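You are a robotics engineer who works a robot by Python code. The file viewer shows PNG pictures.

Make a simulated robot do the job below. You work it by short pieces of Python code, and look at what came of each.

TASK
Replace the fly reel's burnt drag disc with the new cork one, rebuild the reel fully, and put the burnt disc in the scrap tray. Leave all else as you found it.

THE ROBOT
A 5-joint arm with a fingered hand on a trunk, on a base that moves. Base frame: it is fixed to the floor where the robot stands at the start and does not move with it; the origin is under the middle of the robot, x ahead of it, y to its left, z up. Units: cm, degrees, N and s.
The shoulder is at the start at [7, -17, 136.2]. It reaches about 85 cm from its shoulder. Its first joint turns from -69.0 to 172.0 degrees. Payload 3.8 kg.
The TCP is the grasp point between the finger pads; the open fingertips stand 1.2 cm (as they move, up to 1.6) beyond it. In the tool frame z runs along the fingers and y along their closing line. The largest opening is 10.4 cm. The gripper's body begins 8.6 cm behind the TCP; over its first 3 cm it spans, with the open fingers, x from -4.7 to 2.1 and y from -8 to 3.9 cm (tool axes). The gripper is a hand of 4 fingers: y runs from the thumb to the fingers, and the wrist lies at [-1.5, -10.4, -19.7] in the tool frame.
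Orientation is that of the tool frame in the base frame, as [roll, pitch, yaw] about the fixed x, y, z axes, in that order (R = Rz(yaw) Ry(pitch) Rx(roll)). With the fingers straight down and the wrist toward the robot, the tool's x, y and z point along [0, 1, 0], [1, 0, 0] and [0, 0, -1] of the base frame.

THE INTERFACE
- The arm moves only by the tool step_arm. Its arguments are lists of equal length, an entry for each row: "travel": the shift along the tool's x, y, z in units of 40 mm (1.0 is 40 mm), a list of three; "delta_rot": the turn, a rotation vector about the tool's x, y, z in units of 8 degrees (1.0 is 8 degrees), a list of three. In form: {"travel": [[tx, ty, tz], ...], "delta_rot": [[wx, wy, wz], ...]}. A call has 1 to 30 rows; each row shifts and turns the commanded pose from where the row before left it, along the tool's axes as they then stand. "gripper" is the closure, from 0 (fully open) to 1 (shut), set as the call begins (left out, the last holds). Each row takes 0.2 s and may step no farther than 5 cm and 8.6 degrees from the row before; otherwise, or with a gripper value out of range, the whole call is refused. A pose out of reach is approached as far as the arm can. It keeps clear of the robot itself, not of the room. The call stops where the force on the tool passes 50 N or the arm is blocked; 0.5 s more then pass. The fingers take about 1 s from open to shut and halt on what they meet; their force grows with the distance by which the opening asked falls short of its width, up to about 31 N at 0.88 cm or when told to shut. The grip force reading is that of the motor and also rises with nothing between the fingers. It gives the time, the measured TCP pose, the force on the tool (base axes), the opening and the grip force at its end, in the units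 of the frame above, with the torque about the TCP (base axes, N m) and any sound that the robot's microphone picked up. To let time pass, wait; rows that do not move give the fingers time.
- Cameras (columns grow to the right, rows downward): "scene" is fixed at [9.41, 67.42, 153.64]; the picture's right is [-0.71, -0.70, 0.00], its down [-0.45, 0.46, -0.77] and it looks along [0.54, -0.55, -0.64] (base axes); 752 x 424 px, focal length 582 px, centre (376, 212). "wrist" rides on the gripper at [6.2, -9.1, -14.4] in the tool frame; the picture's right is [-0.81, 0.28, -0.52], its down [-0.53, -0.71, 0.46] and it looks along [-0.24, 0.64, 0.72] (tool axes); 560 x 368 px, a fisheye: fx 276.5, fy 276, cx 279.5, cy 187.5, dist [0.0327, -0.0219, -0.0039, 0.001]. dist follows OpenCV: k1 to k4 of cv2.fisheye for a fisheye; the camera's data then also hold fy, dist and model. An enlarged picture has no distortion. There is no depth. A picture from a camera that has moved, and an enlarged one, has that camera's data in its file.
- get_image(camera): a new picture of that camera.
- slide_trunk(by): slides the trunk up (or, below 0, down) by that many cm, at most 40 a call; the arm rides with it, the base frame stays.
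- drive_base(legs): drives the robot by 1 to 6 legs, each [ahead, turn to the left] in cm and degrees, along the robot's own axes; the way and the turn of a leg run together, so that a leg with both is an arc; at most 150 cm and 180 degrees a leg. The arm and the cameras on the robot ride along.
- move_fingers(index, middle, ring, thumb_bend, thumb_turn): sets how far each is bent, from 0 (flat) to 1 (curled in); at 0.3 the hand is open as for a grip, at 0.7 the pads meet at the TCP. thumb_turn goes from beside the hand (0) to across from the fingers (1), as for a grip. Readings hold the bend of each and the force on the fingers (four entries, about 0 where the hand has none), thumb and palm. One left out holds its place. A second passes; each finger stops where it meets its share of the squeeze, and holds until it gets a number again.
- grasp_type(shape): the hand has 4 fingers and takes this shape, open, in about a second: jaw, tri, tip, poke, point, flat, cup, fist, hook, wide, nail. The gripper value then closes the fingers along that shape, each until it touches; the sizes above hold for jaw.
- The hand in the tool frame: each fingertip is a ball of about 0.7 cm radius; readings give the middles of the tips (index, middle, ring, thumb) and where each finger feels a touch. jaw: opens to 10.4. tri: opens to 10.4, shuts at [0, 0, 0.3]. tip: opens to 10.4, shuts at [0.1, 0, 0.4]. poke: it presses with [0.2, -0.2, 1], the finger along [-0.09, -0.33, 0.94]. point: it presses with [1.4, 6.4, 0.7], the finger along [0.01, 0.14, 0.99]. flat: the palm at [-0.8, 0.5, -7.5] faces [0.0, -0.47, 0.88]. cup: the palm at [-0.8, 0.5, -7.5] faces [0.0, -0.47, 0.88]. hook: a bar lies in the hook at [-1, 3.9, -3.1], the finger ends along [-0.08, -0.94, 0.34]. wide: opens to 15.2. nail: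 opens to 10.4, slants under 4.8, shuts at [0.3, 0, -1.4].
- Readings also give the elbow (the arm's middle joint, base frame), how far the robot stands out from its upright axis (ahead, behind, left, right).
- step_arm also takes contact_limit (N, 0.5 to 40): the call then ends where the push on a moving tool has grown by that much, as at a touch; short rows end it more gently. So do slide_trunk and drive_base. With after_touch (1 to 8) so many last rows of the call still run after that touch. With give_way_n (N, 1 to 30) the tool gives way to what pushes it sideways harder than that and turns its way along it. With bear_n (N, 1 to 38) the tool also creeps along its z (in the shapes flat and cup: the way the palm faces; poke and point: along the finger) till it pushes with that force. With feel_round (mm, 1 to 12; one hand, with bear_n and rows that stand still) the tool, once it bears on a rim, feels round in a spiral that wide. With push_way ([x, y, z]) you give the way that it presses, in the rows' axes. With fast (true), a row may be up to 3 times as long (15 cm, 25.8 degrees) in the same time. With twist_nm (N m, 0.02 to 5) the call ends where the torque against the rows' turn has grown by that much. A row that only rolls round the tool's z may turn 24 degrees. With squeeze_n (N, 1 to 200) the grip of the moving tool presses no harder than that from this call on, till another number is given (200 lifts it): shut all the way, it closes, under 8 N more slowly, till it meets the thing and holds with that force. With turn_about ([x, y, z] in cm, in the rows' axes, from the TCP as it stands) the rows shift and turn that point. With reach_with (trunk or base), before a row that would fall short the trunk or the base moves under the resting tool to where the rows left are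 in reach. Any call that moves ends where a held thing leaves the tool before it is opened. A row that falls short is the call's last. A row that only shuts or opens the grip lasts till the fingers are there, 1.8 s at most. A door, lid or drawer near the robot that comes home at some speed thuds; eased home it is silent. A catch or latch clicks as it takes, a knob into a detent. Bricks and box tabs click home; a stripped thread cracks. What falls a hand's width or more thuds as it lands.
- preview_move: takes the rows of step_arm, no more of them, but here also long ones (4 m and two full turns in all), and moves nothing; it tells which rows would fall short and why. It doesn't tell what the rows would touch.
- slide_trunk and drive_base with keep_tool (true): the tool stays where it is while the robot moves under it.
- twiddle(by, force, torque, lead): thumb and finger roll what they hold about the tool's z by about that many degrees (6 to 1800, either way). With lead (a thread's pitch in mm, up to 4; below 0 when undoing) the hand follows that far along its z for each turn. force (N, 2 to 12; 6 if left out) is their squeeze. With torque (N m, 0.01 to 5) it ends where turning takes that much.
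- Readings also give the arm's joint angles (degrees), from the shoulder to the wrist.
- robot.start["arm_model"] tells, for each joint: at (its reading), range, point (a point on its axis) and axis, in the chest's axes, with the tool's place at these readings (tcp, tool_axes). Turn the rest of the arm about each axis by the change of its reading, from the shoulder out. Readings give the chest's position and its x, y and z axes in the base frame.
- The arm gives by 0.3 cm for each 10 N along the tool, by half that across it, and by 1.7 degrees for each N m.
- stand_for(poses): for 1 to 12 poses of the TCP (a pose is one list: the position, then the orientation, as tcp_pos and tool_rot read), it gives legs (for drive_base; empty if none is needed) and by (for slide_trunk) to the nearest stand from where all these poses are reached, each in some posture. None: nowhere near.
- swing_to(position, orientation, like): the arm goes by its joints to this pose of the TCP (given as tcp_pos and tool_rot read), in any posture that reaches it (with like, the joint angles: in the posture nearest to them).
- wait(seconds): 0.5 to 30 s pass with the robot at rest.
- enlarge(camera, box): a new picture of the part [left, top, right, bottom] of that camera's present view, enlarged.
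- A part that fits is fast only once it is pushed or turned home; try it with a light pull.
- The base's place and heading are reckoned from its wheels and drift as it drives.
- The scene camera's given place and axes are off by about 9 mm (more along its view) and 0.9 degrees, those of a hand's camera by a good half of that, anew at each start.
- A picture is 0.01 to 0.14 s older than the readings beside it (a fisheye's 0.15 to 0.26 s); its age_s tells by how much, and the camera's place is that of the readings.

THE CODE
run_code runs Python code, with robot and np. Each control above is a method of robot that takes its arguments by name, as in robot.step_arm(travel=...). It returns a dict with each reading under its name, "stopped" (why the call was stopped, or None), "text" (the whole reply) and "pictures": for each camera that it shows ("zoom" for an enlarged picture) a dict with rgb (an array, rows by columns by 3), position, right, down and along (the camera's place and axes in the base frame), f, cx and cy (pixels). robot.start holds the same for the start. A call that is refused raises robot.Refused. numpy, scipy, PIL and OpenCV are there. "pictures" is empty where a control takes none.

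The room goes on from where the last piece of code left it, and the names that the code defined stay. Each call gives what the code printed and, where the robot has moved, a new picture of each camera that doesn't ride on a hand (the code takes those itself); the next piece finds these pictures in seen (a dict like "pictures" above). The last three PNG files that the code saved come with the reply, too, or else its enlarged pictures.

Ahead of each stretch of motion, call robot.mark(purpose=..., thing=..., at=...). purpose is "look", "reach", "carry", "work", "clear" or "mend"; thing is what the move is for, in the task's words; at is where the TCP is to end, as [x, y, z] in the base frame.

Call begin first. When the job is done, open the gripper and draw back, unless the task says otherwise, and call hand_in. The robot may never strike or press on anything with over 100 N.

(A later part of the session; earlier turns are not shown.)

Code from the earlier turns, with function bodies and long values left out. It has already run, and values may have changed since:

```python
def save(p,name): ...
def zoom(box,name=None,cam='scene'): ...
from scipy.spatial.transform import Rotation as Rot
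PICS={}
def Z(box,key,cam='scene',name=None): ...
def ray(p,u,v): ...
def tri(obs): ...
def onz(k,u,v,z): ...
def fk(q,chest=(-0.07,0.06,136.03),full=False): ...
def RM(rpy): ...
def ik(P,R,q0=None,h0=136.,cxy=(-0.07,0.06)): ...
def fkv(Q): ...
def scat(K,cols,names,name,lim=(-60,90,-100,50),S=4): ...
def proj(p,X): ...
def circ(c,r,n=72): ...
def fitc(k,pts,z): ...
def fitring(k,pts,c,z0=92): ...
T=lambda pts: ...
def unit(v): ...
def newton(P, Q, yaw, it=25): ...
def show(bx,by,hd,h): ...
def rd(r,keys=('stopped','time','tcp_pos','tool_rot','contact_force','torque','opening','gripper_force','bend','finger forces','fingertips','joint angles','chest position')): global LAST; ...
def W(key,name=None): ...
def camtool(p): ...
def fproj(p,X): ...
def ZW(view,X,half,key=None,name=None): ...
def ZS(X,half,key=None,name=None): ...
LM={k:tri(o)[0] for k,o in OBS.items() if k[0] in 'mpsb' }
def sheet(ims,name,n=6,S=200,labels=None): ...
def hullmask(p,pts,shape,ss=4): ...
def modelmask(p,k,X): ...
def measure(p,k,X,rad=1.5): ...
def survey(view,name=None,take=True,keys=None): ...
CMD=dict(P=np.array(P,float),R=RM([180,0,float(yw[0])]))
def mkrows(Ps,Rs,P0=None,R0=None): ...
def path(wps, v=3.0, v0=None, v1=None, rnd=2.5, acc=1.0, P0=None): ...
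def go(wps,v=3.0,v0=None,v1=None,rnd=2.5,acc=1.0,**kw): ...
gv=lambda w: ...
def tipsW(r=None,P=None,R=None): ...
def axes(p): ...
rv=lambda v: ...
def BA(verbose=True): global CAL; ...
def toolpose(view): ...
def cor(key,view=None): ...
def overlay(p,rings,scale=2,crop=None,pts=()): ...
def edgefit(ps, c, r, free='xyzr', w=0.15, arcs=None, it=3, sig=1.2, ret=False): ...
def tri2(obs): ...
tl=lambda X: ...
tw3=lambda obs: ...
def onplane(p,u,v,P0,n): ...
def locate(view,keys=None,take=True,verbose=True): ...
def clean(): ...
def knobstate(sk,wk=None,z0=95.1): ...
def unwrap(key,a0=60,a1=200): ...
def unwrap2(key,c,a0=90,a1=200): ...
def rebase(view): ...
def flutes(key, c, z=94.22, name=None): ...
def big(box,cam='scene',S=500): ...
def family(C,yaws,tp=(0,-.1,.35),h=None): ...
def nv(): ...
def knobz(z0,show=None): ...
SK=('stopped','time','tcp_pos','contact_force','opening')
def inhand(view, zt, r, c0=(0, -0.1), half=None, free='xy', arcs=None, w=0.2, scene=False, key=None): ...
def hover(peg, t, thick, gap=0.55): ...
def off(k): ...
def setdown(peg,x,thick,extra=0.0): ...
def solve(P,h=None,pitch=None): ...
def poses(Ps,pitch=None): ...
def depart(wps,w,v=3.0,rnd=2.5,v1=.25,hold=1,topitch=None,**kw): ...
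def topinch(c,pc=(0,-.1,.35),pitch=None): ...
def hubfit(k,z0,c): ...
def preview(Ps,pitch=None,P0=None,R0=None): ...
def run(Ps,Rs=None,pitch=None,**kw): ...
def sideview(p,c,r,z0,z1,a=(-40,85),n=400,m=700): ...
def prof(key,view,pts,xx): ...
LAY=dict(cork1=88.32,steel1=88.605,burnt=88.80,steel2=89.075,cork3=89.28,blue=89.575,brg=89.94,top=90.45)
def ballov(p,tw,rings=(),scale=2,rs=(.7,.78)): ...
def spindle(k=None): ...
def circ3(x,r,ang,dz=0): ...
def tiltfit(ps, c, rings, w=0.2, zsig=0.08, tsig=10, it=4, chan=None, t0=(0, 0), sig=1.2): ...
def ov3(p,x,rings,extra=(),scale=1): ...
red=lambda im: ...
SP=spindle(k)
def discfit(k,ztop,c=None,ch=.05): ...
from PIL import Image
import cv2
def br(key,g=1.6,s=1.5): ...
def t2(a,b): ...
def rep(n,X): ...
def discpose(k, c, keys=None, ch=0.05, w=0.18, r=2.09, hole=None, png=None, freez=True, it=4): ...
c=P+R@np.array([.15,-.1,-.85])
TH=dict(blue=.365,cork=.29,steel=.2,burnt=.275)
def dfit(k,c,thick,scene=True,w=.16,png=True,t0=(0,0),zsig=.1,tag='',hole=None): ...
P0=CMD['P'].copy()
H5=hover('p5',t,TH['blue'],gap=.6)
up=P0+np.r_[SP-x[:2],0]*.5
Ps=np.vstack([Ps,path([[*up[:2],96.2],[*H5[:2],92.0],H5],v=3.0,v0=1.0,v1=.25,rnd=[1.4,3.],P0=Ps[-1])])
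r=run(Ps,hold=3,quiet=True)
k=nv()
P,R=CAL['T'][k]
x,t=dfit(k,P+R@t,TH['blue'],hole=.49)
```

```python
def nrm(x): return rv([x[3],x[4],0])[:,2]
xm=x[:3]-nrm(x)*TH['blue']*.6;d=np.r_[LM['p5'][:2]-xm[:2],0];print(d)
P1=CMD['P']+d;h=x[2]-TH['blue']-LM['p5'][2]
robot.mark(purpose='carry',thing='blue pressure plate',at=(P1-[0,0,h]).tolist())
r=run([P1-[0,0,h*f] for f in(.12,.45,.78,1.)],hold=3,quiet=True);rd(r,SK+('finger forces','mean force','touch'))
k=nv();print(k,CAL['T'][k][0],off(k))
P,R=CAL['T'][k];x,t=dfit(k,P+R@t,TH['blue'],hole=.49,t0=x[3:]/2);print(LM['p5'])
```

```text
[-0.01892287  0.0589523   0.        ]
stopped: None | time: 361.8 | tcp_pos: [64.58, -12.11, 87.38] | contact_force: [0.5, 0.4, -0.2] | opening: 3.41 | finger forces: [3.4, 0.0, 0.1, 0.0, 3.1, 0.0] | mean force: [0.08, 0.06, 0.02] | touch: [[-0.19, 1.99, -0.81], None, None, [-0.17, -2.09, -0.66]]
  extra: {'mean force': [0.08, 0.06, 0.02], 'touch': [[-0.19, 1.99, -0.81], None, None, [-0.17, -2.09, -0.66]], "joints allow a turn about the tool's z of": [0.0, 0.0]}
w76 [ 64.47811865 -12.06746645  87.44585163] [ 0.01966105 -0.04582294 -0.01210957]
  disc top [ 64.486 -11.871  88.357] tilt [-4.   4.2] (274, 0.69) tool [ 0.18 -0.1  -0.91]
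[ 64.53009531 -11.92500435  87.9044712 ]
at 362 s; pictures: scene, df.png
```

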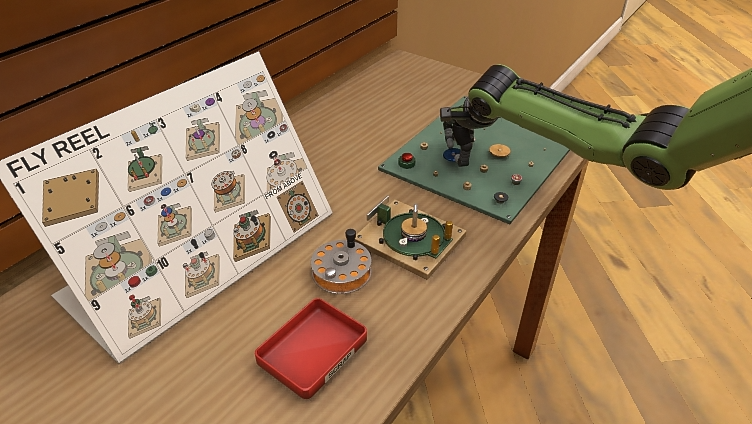

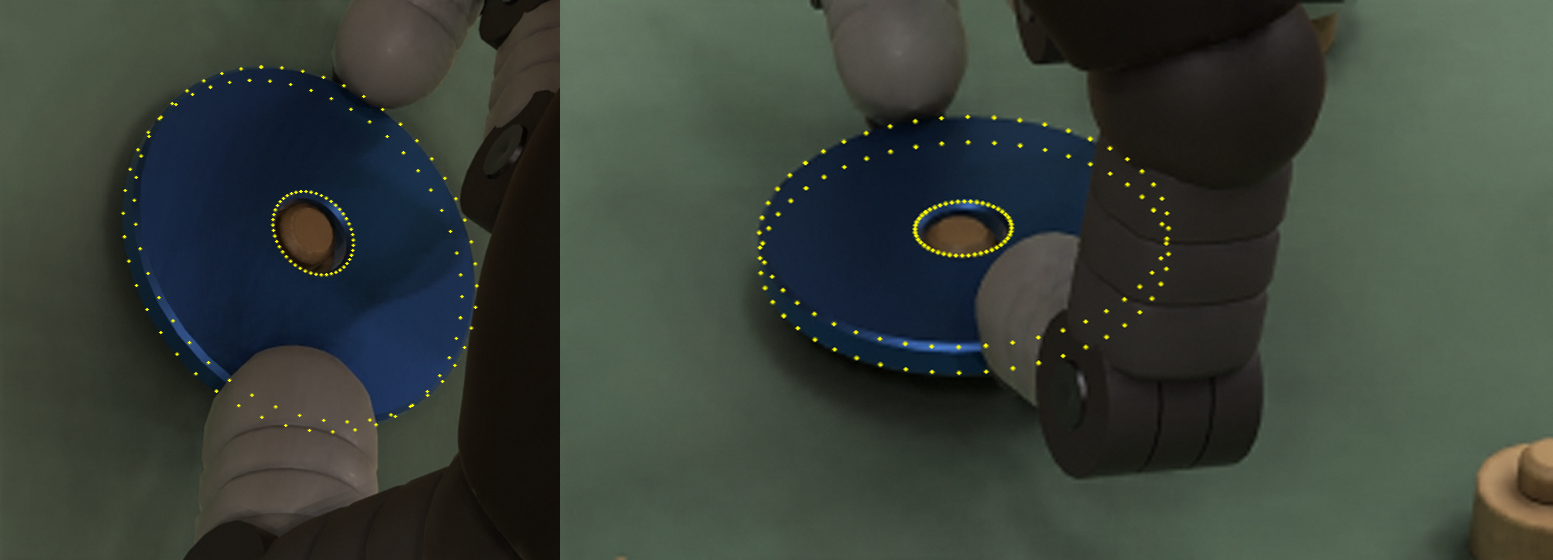

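```python
FK=SK+('finger forces','mean force','touch')
PCN=np.array([.13,-.10,-.66])
def toreel(ztop,e,w=4.15,dz=-.04,dx=0.0,rise=1.6):
    Pt=topinch([SP[0]+dx,SP[1],ztop-e],PCN)+[0,0,dz];P0=CMD['P'].copy()
    wps=[P0+[0,0,rise+1.2],[Pt[0]+.3*(P0[0]-Pt[0]),Pt[1]+.45*(P0[1]-Pt[1]),92.8],[Pt[0],Pt[1]-.15,92.8],[Pt[0],Pt[1]-.08,Pt[2]+1.0],Pt]
    return Pt,wps
Pt,wps=toreel(LAY['blue'],.18);print(Pt,np.round(wps,1))
robot.mark(purpose='clear',thing='blue pressure plate',at=wps[0].tolist())
P0=CMD['P'].copy()
r=run([P0,P0,P0+[0,0,.25],P0+[0,0,.9]],gripper=gv(4.15),quiet=True);rd(r,FK)
robot.mark(purpose='reach',thing='upper cork disc',at=Pt.tolist())
Ps=path(wps,v=3.0,v0=1.0,v1=.2,rnd=[1.5,4,1.3,.5],acc=.6);print(len(Ps))
r=run(Ps,hold=3,quiet=True);rd(r,FK)
k=nv();print(k,CAL['T'][k][0],off(k))
x,t=dfit(k,[*SP,LAY['blue']],.29+.2+.275+.195+.285)
ZS(LM['p5'],3,'a2','a2.png')
```

```text
[54.77476588 10.74562522 88.69283171] [[ 64.5 -12.1  90.2]
 [ 57.7   0.5  92.8]
 [ 54.8  10.6  92.8]
 [ 54.8  10.7  89.7]
 [ 54.8  10.7  88.7]]
stopped: None | time: 363.8 | tcp_pos: [64.58, -12.16, 88.36] | contact_force: [-0.1, 1.1, 0.9] | opening: 4.14 | finger forces: [0.0, 0.1, 0.0, 0.0, 0.0, 0.0]
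  extra: {"joints allow a turn about the tool's z of": [0.0, 0.0]}
14
stopped: None | time: 367.2 | tcp_pos: [54.66, 10.72, 88.63] | contact_force: [0.1, -0.7, -0.6] | opening: 4.14 | finger forces: [0.0, 0.1, 0.0, 0.0, 0.1, 0.0] | mean force: [-0.01, 0.36, -0.01]
  extra: {'mean force': [-0.01, 0.36, -0.01], "joints allow a turn about the tool's z of": [0.0, 0.0]}
w77 [54.76188577 10.71173419 88.68514898] [0.0128801  0.03389103 0.00768273]
  disc top [54.65  10.938 89.651] tilt [-0.1  0.3] (124, 0.84) tool [ 0.25 -0.1  -0.96]
at 367 s; pictures: scene, df.png, a2.png
```

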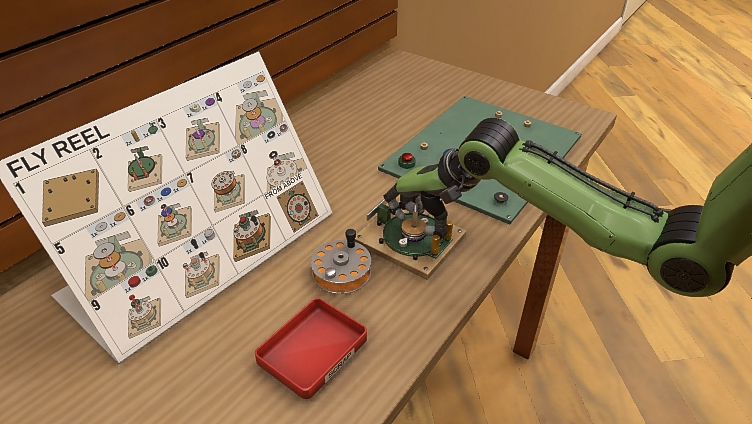

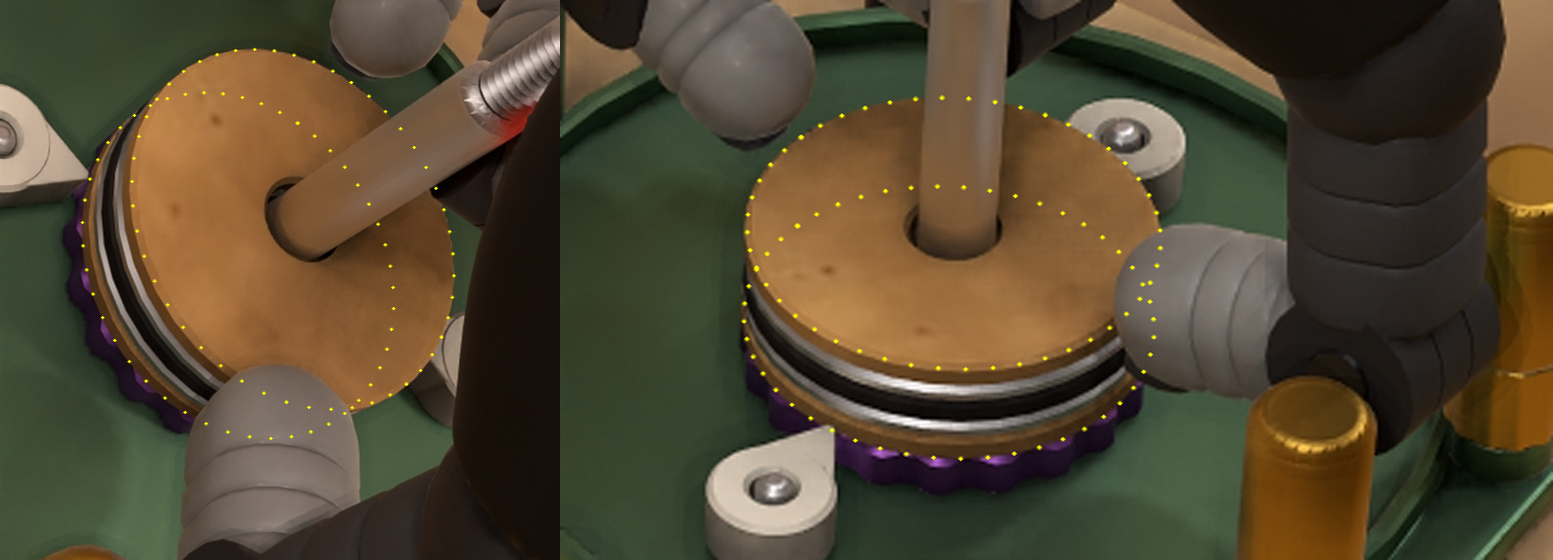

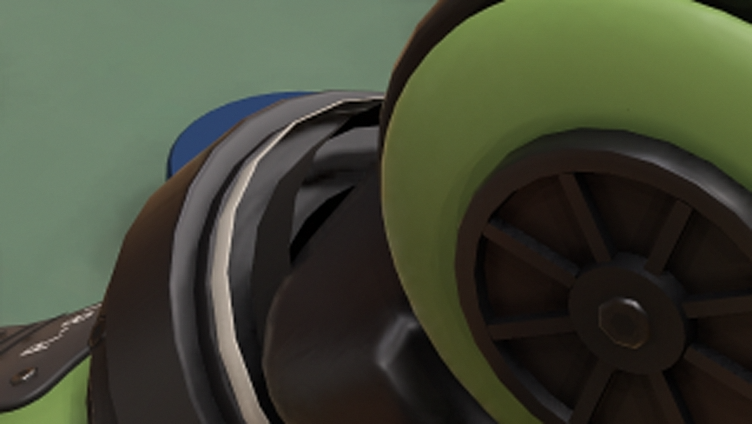

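```python
P1=CMD['P']+[0,.08,.11]
robot.mark(purpose='reach',thing='upper cork disc',at=P1.tolist())
r=run([P1],hold=4,gripper=1.0,squeeze_n=3,quiet=True);rd(r,FK+('gripper_force',))
k=nv();print(k,CAL['T'][k][0],off(k))
ZW(k,[54.67,10.86,89.6],3.2,'a1','a1.png')
ZS([54.67,10.86,89.6],2.8,'a2','a2.png')
```

```text
!! stopped in row 5: the held thing left the tool; the commanded pose is now the measured one []
stopped: stopped in row 5: the held thing left the tool; the commanded pose is now the measured one | time: 368.9 | tcp_pos: [54.74, 10.95, 88.88] | contact_force: [0.4, -1.4, 0.0] | opening: 2.65 | finger forces: [0.0, 1.5, 0.0, 0.0, 0.0, 0.0] | mean force: [0.06, -0.53, 0.08] | touch: [None, [-0.23, 0.05, -3.52], None, None] | gripper_force: 3.2
  extra: {'mean force': [0.06, -0.53, 0.08], 'touch': [None, [-0.23, 0.05, -3.52], None, None], "joints allow a turn about the tool's z of": [0.0, 0.0], 'stopped in row 5': 'the held thing left the tool; the commanded pose is now the measured one'}
w78 [54.72945952 10.86215963 88.82117031] [ 0.04530635 -0.03653442 -0.01833861]
at 369 s; pictures: scene, a1.png, a2.png
```

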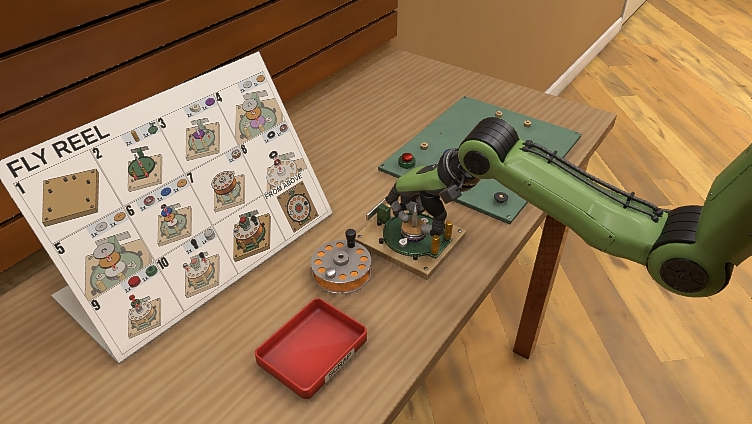

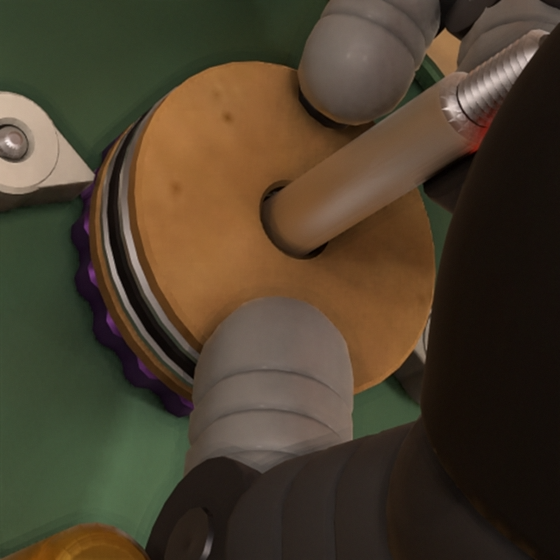

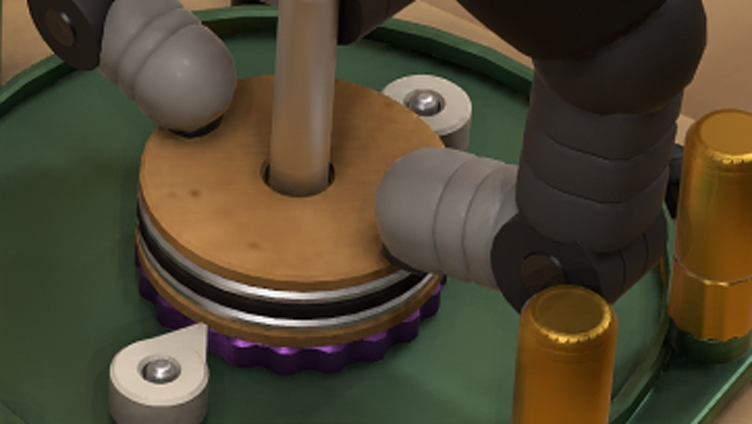

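```python
CMD['P']=np.array([54.74,10.88,88.83])
P1=np.array([54.765,10.75,88.64])
robot.mark(purpose='mend',thing='upper cork disc',at=P1.tolist())
Pm=np.r_[P1[:2],88.85]
r=run([Pm,Pm,Pm,(Pm+P1)/2,P1],hold=2,gripper=gv(4.05),quiet=True);rd(r,FK)
k=nv();print(k,CAL['T'][k][0],off(k))
x,t=dfit(k,[*SP,89.62],.29+.2+.275+.195+.285)
```

```text
stopped: None | time: 370.4 | tcp_pos: [54.78, 10.84, 88.66] | contact_force: [-0.6, 0.5, 0.0] | opening: 4.08 | finger forces: [0.1, 0.0, 0.0, 0.0, 0.0, 0.0] | mean force: [0.27, 0.23, 0.16]
  extra: {'mean force': [0.27, 0.23, 0.16], "joints allow a turn about the tool's z of": [0.0, 0.0]}
w79 [54.74908592 10.72631963 88.67035223] [ 0.01591408  0.02368037 -0.03035223]
  disc top [54.653 10.956 89.66 ] tilt [-0.3  0.4] (125, 0.83) tool [ 0.25 -0.08 -0.99]
at 370 s; pictures: scene, df.png
```

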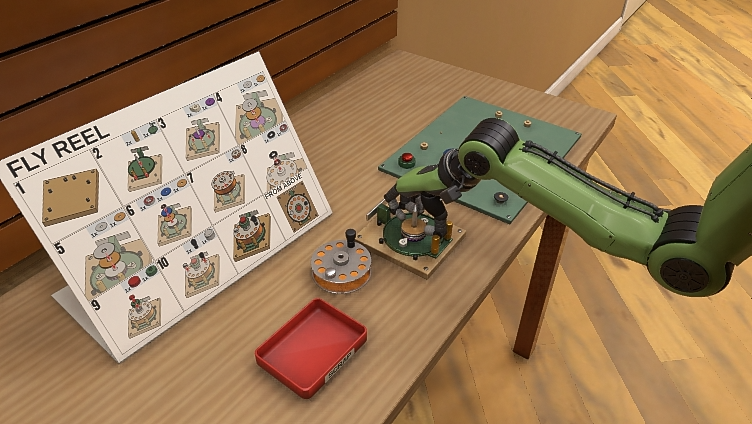

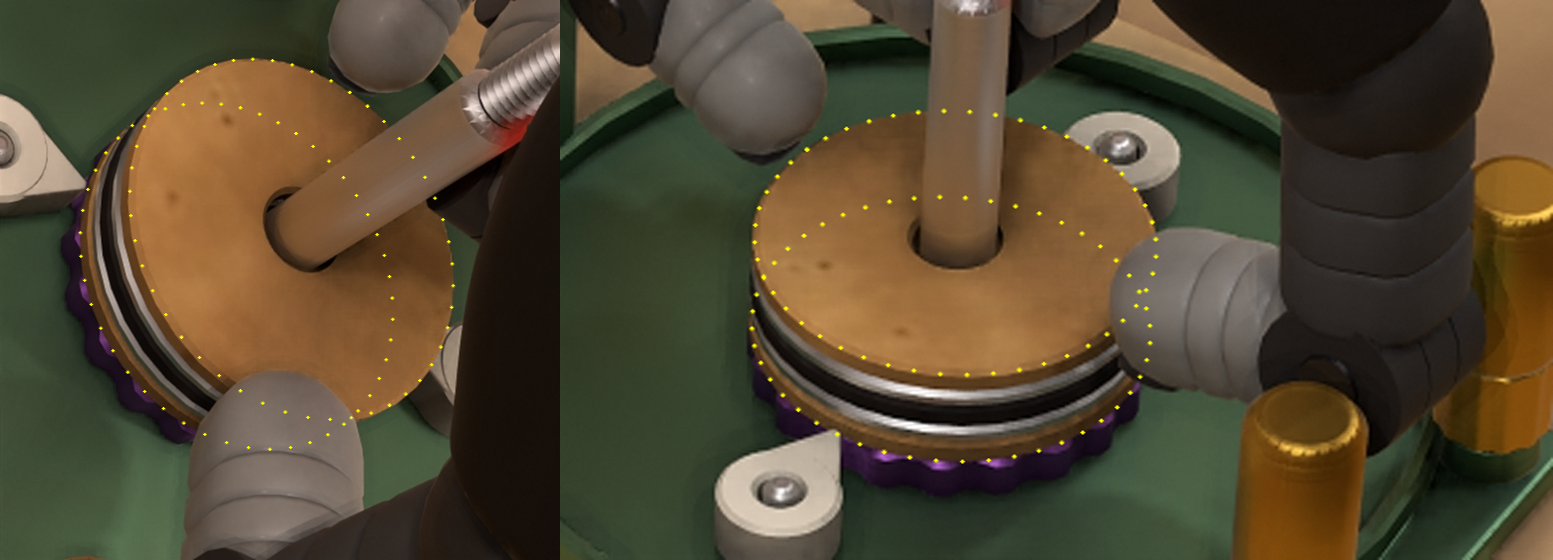

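```python
robot.mark(purpose='reach',thing='upper cork disc',at=P1.tolist())
r=run([P1],hold=3,gripper=1.0,squeeze_n=3,quiet=True);rd(r,FK+('gripper_force','fingertips'))
k=nv();print(k,CAL['T'][k][0],off(k))
ZW(k,[54.67,10.86,89.6],3.2,'a1','a1.png')
ZS([54.67,10.86,89.6],2.8,'a2','a2.png')
```

```text
stopped: None | time: 372.1 | tcp_pos: [54.74, 10.75, 88.77] | contact_force: [-0.3, -0.2, 1.5] | opening: 2.74 | finger forces: [1.0, 0.1, 0.1, 0.1, 0.8, 0.1] | mean force: [1.39, -0.07, 0.81] | touch: [[0.44, 1.81, -0.88], None, None, [-0.04, -2.15, -0.72]] | gripper_force: 0.0 | fingertips: [[0.28, 1.93, -1.43], [-0.9, -0.29, -4.85], [-2.48, -0.69, -5.49], [0.16, -2.0, -1.53]]
  extra: {'mean force': [1.39, -0.07, 0.81], 'touch': [[0.44, 1.81, -0.88], None, None, [-0.04, -2.15, -0.72]], "joints allow a turn about the tool's z of": [0.0, 0.0]}
w80 [54.88195971 10.7553612  88.78042775] [-0.11695971 -0.0053612  -0.14042775]
at 372 s; pictures: scene, a1.png, a2.png
```

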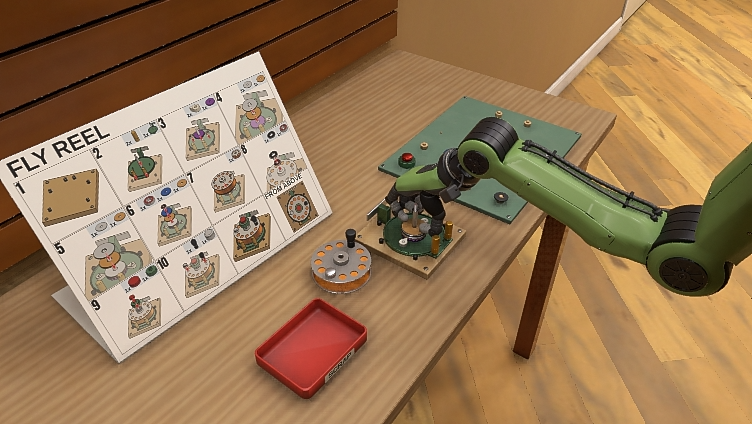

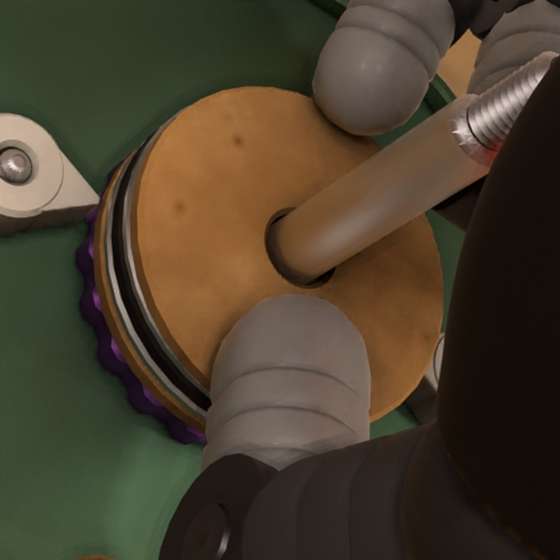

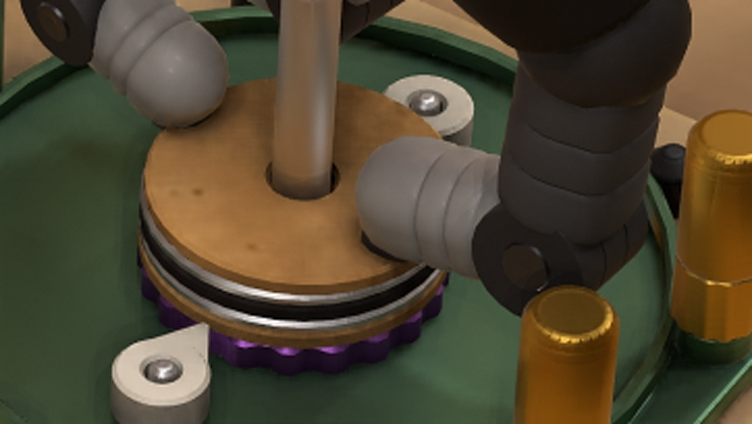

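```python
P1=np.array([54.76,10.76,88.745])
robot.mark(purpose='mend',thing='upper cork disc',at=P1.tolist())
Pm=np.r_[P1[:2],88.82]
r=run([Pm,Pm,Pm,P1],hold=2,gripper=gv(3.95),quiet=True);rd(r,FK)
k=nv();print(k,CAL['T'][k][0],off(k))
x,t=dfit(k,[*SP,89.64],.29+.2+.275+.195+.285)
```

```text
stopped: None | time: 373.5 | tcp_pos: [54.7, 10.75, 88.75] | contact_force: [0.2, 0.3, -0.7] | opening: 4.06 | finger forces: [0.0, 0.0, 0.0, 0.0, 0.0, 0.0] | mean force: [-0.04, 0.06, 0.26]
  extra: {'mean force': [-0.04, 0.06, 0.26], "joints allow a turn about the tool's z of": [0.0, 0.0]}
w81 [54.75860172 10.77514584 88.68021598] [ 0.00139828 -0.01514584  0.06478402]
  disc top [54.634 10.913 89.624] tilt [-0.7  1. ] (122, 0.76) tool [ 0.16 -0.12 -0.94]
at 374 s; pictures: scene, df.png
```

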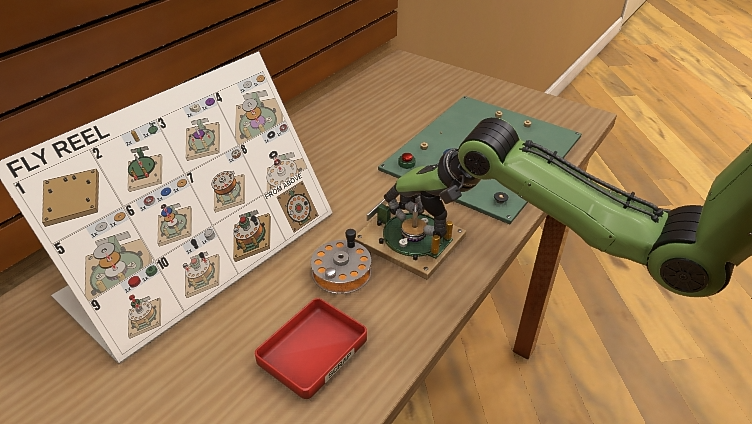

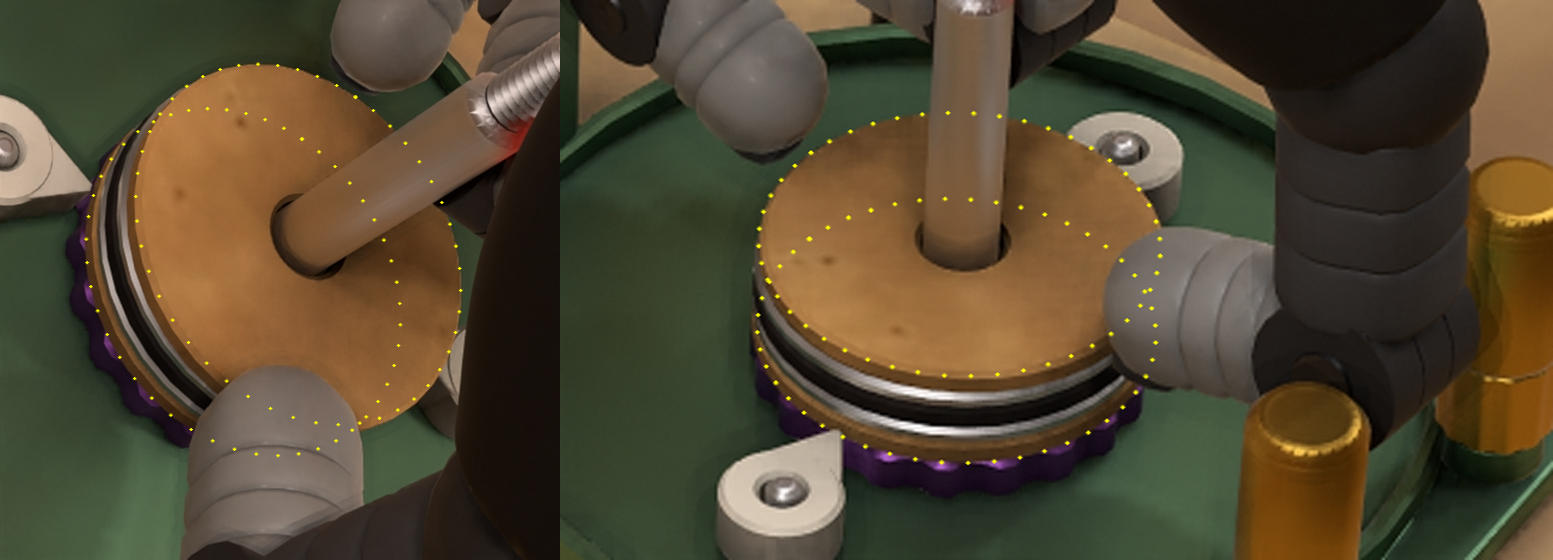

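```python
robot.mark(purpose='reach',thing='upper cork disc',at=P1.tolist())
r=run([P1],hold=2,gripper=gv(3.42),squeeze_n=2,quiet=True);rd(r,FK+('gripper_force','fingertips'))
k=nv();print(k,CAL['T'][k][0],off(k))
ZW(k,[54.67,10.86,89.6],3.2,'a1','a1.png')
ZS([54.67,10.86,89.6],2.8,'a2','a2.png')
```

```text
stopped: None | time: 375.0 | tcp_pos: [54.75, 10.85, 88.89] | contact_force: [1.5, 0.7, 1.1] | opening: 3.39 | finger forces: [0.1, 0.1, 0.0, 0.1, 0.0, 0.0] | mean force: [0.21, 0.08, 0.03] | gripper_force: 1.2 | fingertips: [[0.2, 2.32, -1.43], [-0.83, -0.46, -5.02], [-2.61, -0.68, -5.79], [0.09, -2.7, -1.49]]
  extra: {'mean force': [0.21, 0.08, 0.03], "joints allow a turn about the tool's z of": [0.0, 0.0]}
w82 [54.71858269 10.73314584 88.74792803] [ 0.04141731  0.02685416 -0.00292803]
at 375 s; pictures: scene, a1.png, a2.png
```

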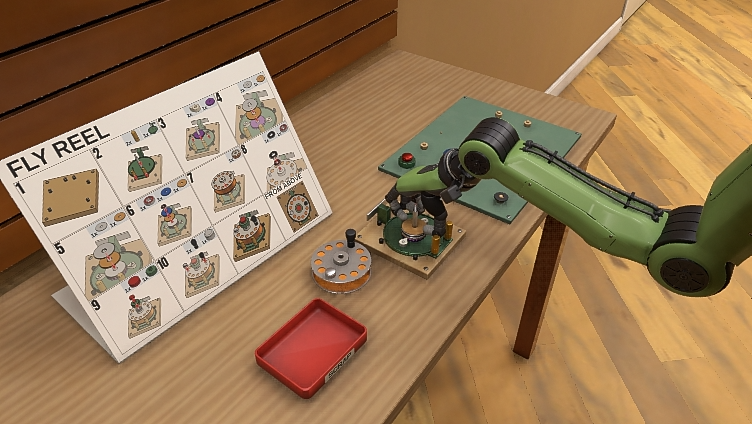

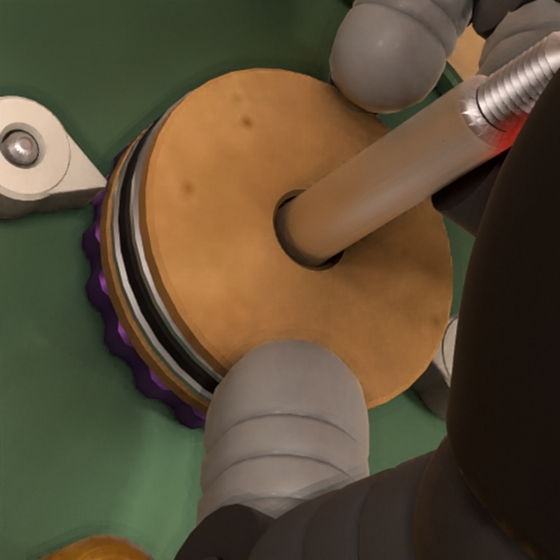

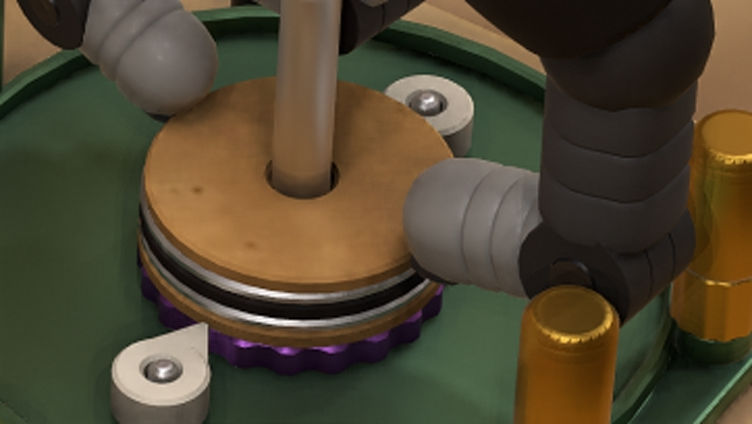

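```python
P0=CMD['P'].copy()
robot.mark(purpose='carry',thing='upper cork disc',at=(P0+[0,0,1.1]).tolist())
r=run([P0+[0,0,d] for d in(.15,.4,.75,1.1)],hold=2,quiet=True);rd(r,FK+('gripper_force','fingertips'))
k=nv();print(k,CAL['T'][k][0],off(k))
ZW(k,[54.67,10.86,90.0],3.2,'a1','a1.png')
ZS([54.67,10.86,90.0],2.8,'a2','a2.png')
```

```text
!! stopped in row 3: the held thing left the tool; the commanded pose is now the measured one []
stopped: stopped in row 3: the held thing left the tool; the commanded pose is now the measured one | time: 376.1 | tcp_pos: [54.82, 10.79, 88.88] | contact_force: [0.7, -0.3, -0.3] | opening: 3.42 | finger forces: [0.0, 0.0, 0.0, 0.0, 0.1, 0.0] | gripper_force: 0.1 | fingertips: [[0.2, 2.32, -1.43], [-0.82, -0.39, -4.72], [-2.47, -0.71, -5.49], [0.06, -2.53, -1.47]]
  extra: {"joints allow a turn about the tool's z of": [0.0, 0.0], 'stopped in row 3': 'the held thing left the tool; the commanded pose is now the measured one'}
w83 [54.74073152 10.72002016 88.94500893] [0.01926848 0.03997984 0.89999107]
at 376 s; pictures: scene, a1.png, a2.png
```

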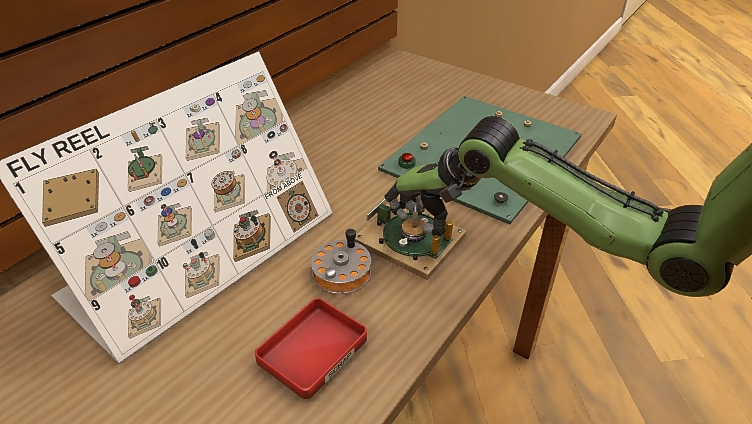

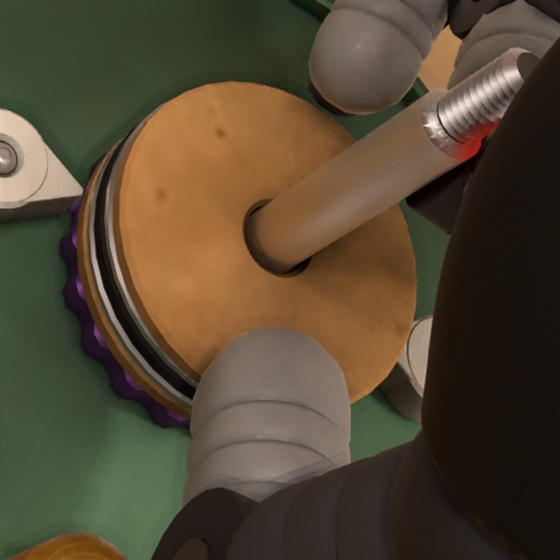

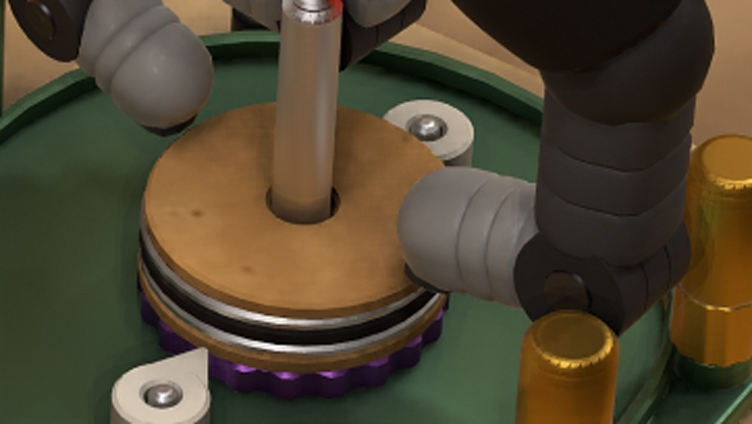

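```python
CMD['P']=np.array([54.76,10.75,88.93])
P1=np.array([54.76,10.76,88.69])
robot.mark(purpose='mend',thing='upper cork disc',at=P1.tolist())
Pm=np.r_[P1[:2],88.93]
r=run([Pm,Pm,(Pm+P1)/2,P1],hold=2,gripper=gv(3.9),quiet=True);rd(r,FK)
k=nv();print(k,CAL['T'][k][0],off(k))
x,t=dfit(k,[*SP,89.64],.29+.2+.275+.195+.285,png=False)
if -1.0<t[2]<-.89:
    r=run([P1],hold=3,gripper=gv(3.2),squeeze_n=1,quiet=True);rd(r,FK+('gripper_force','fingertips'))
    k=nv();print(k,CAL['T'][k][0],off(k))
    ZW(k,[54.67,10.86,89.6],3.2,'a1','a1.png')
    ZS([54.67,10.86,89.6],2.8,'a2','a2.png')
```

```text
stopped: None | time: 377.4 | tcp_pos: [54.79, 10.7, 88.58] | contact_force: [0.7, 0.1, 0.1] | opening: 3.78 | finger forces: [0.1, 0.1, 0.1, 0.1, 0.0, 0.0] | mean force: [-0.34, -0.37, 0.1]
  extra: {'mean force': [-0.34, -0.37, 0.1], "joints allow a turn about the tool's z of": [0.0, 0.0]}
w84 [54.76495417 10.72172027 88.67341865] [-0.00495417  0.03827973  0.01658135]
  disc top [54.633 10.928 89.636] tilt [-0.8  1.2] (122, 0.82) tool [ 0.23 -0.12 -0.96]
stopped: None | time: 378.9 | tcp_pos: [54.79, 10.71, 88.61] | contact_force: [0.4, 0.2, -0.2] | opening: 3.48 | finger forces: [0.8, 0.0, 0.0, 0.0, 0.7, 0.0] | mean force: [-0.17, -0.28, 0.44] | touch: [[-0.24, 2.07, -0.87], None, None, [-0.2, -1.99, -0.69]] | gripper_force: 1.2 | fingertips: [[0.22, 2.52, -1.35], [-0.96, -0.36, -4.76], [-2.47, -0.68, -5.65], [0.18, -2.61, -1.56]]
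  extra: {'mean force': [-0.17, -0.28, 0.44], 'touch': [[-0.24, 2.07, -0.87], None, None, [-0.2, -1.99, -0.69]], "joints allow a turn about the tool's z of": [0.0, 0.0]}
w85 [54.76613744 10.73057363 88.69597455] [-0.00613744  0.02942637 -0.00597455]
at 379 s; pictures: scene, a1.png, a2.png
```

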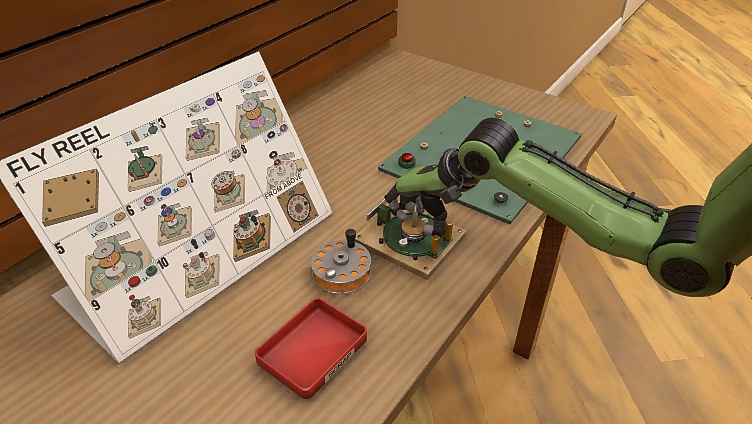

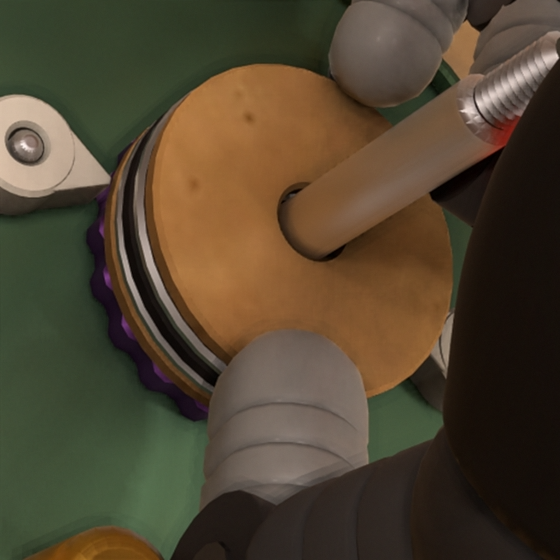

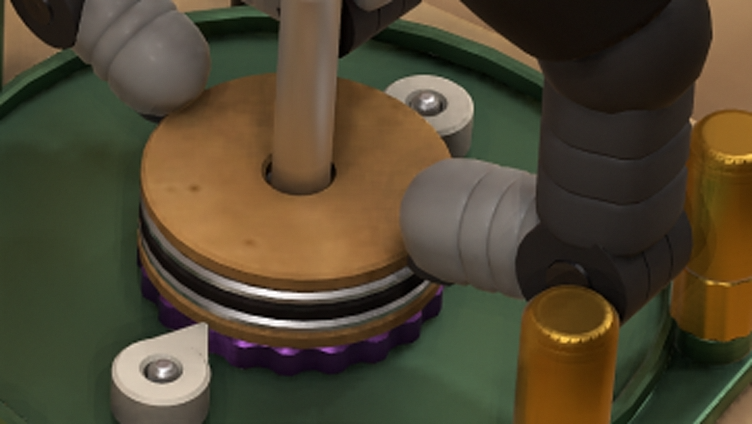

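```python
P0=CMD['P'].copy()
robot.mark(purpose='carry',thing='upper cork disc',at=(P0+[0,0,1.1]).tolist())
r=run([P0+[0,0,d] for d in(.15,.4,.75,1.1)],hold=3,quiet=True);rd(r,FK+('gripper_force','fingertips'))
k=nv();print(k,CAL['T'][k][0],off(k))
P,R=CAL['T'][k];x,t=dfit(k,P+R@np.array([.2,-.1,-.95]),TH['cork'])
```

```text
stopped: None | time: 380.4 | tcp_pos: [54.78, 10.81, 89.76] | contact_force: [-0.7, 0.3, -0.8] | opening: 3.47 | finger forces: [0.7, 0.1, 0.0, 0.0, 1.2, 0.1] | mean force: [-0.17, -0.67, 0.0] | touch: [[-0.34, 2.01, -0.78], None, None, [-0.17, -2.1, -0.69]] | gripper_force: 1.0 | fingertips: [[0.22, 2.52, -1.35], [-0.85, -0.28, -4.85], [-2.47, -0.68, -5.65], [0.18, -2.61, -1.56]]
  extra: {'mean force': [-0.17, -0.67, 0.0], 'touch': [[-0.34, 2.01, -0.78], None, None, [-0.17, -2.1, -0.69]], "joints allow a turn about the tool's z of": [0.0, 0.0]}
w86 [54.82052506 10.76273821 89.77760392] [-0.06052506 -0.00273821  0.01239608]
  disc top [54.696 10.966 90.718] tilt [-9.8  2. ] (112, 0.77) tool [ 0.22 -0.12 -0.94]
at 380 s; pictures: scene, df.png
```

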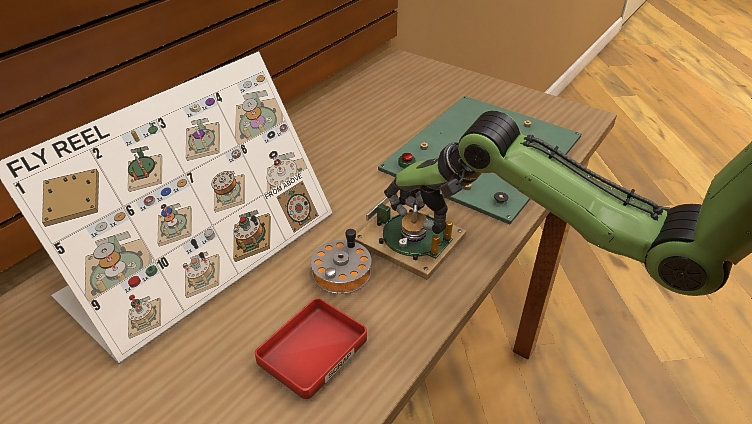

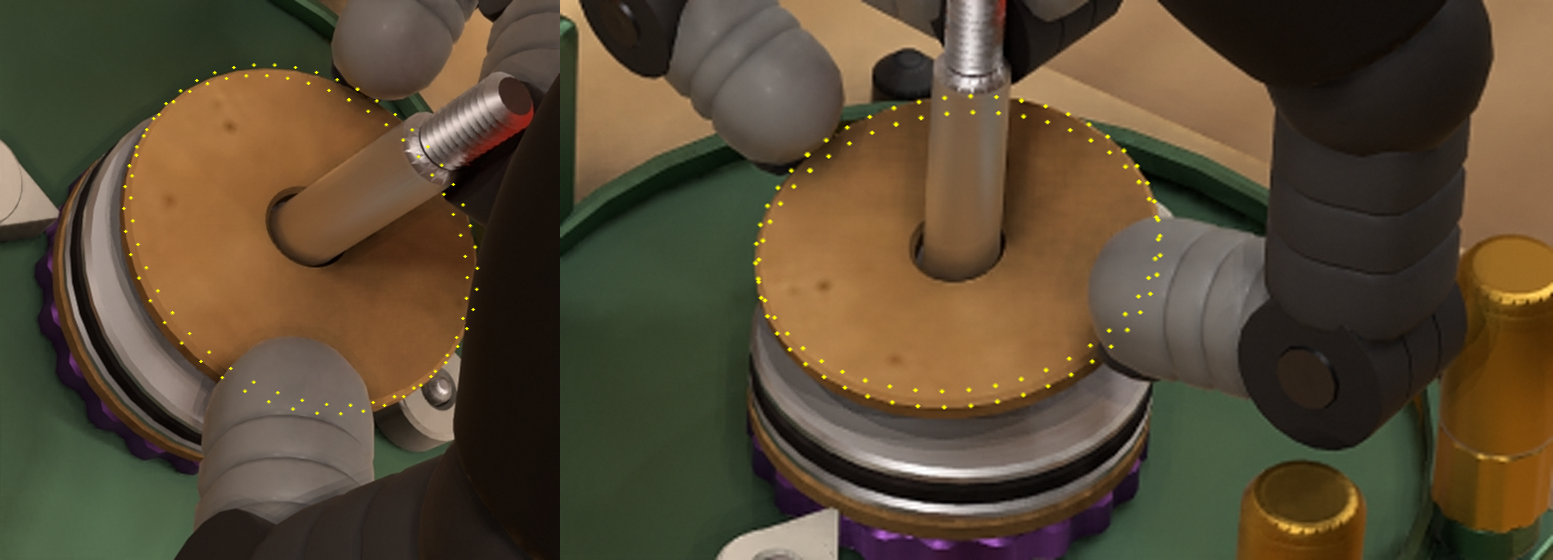

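```python
sp=spindle(k);print(sp)
x,t=dfit(k,x[:3],TH['cork'],t0=(-14,2),w=.2,png=False)
P0=CMD['P'].copy();H=hover('p4',t,TH['cork'],gap=.75);print(H)
up=P0+[-.03,0,0]
robot.mark(purpose='carry',thing='upper cork disc',at=H.tolist())
Ps=np.vstack([[np.r_[up[:2],P0[2]+d] for d in(.3,.8,1.4,2.0,2.6,3.3,4.1)]])
Ps=np.vstack([Ps,path([[*up[:2],96.3],[*H[:2],92.0],H],v=3.0,v0=.9,v1=.25,rnd=[1.4,3.],P0=Ps[-1],acc=.8)]);print(len(Ps))
r=run(Ps,hold=3,quiet=True);rd(r,FK)
k=nv();print(k,CAL['T'][k][0],off(k))
P,R=CAL['T'][k];x,t=dfit(k,P+R@t,TH['cork'],hole=.49,t0=(-10,9),w=.25);print(LM['p4'])
```

```text
spindle scene [54.723 10.847] (79, 0.72)
spindle wrist [54.712 10.877] (87, 0.87)
[54.7175 10.862 ]
  disc top [54.696 10.965 90.717] tilt [-9.9  2. ] (126, 0.7) tool [ 0.22 -0.12 -0.94]
[ 57.79315633 -13.26824746  88.005192  ]
20
!! stopped in row 5: the held thing left the tool; the commanded pose is now the measured one []
stopped: stopped in row 5: the held thing left the tool; the commanded pose is now the measured one | time: 381.8 | tcp_pos: [54.71, 10.79, 91.7] | contact_force: [-0.2, -0.6, 0.8] | opening: 3.37 | finger forces: [0.0, 0.1, 0.0, 0.0, 0.0, 0.1]
  extra: {"joints allow a turn about the tool's z of": [0.0, 0.0], 'stopped in row 5': 'the held thing left the tool; the commanded pose is now the measured one'}
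w87 [54.70565189 10.75292574 91.66847217] [  3.08750444 -24.0211732   -3.66328017]
  disc top [54.504 11.024 92.573] tilt [-11.6   4.6] (144, 0.32) tool [ 0.29 -0.19 -0.9 ]
[ 57.83998545 -13.03618614  87.90478548]
at 382 s; pictures: scene, df.png
```

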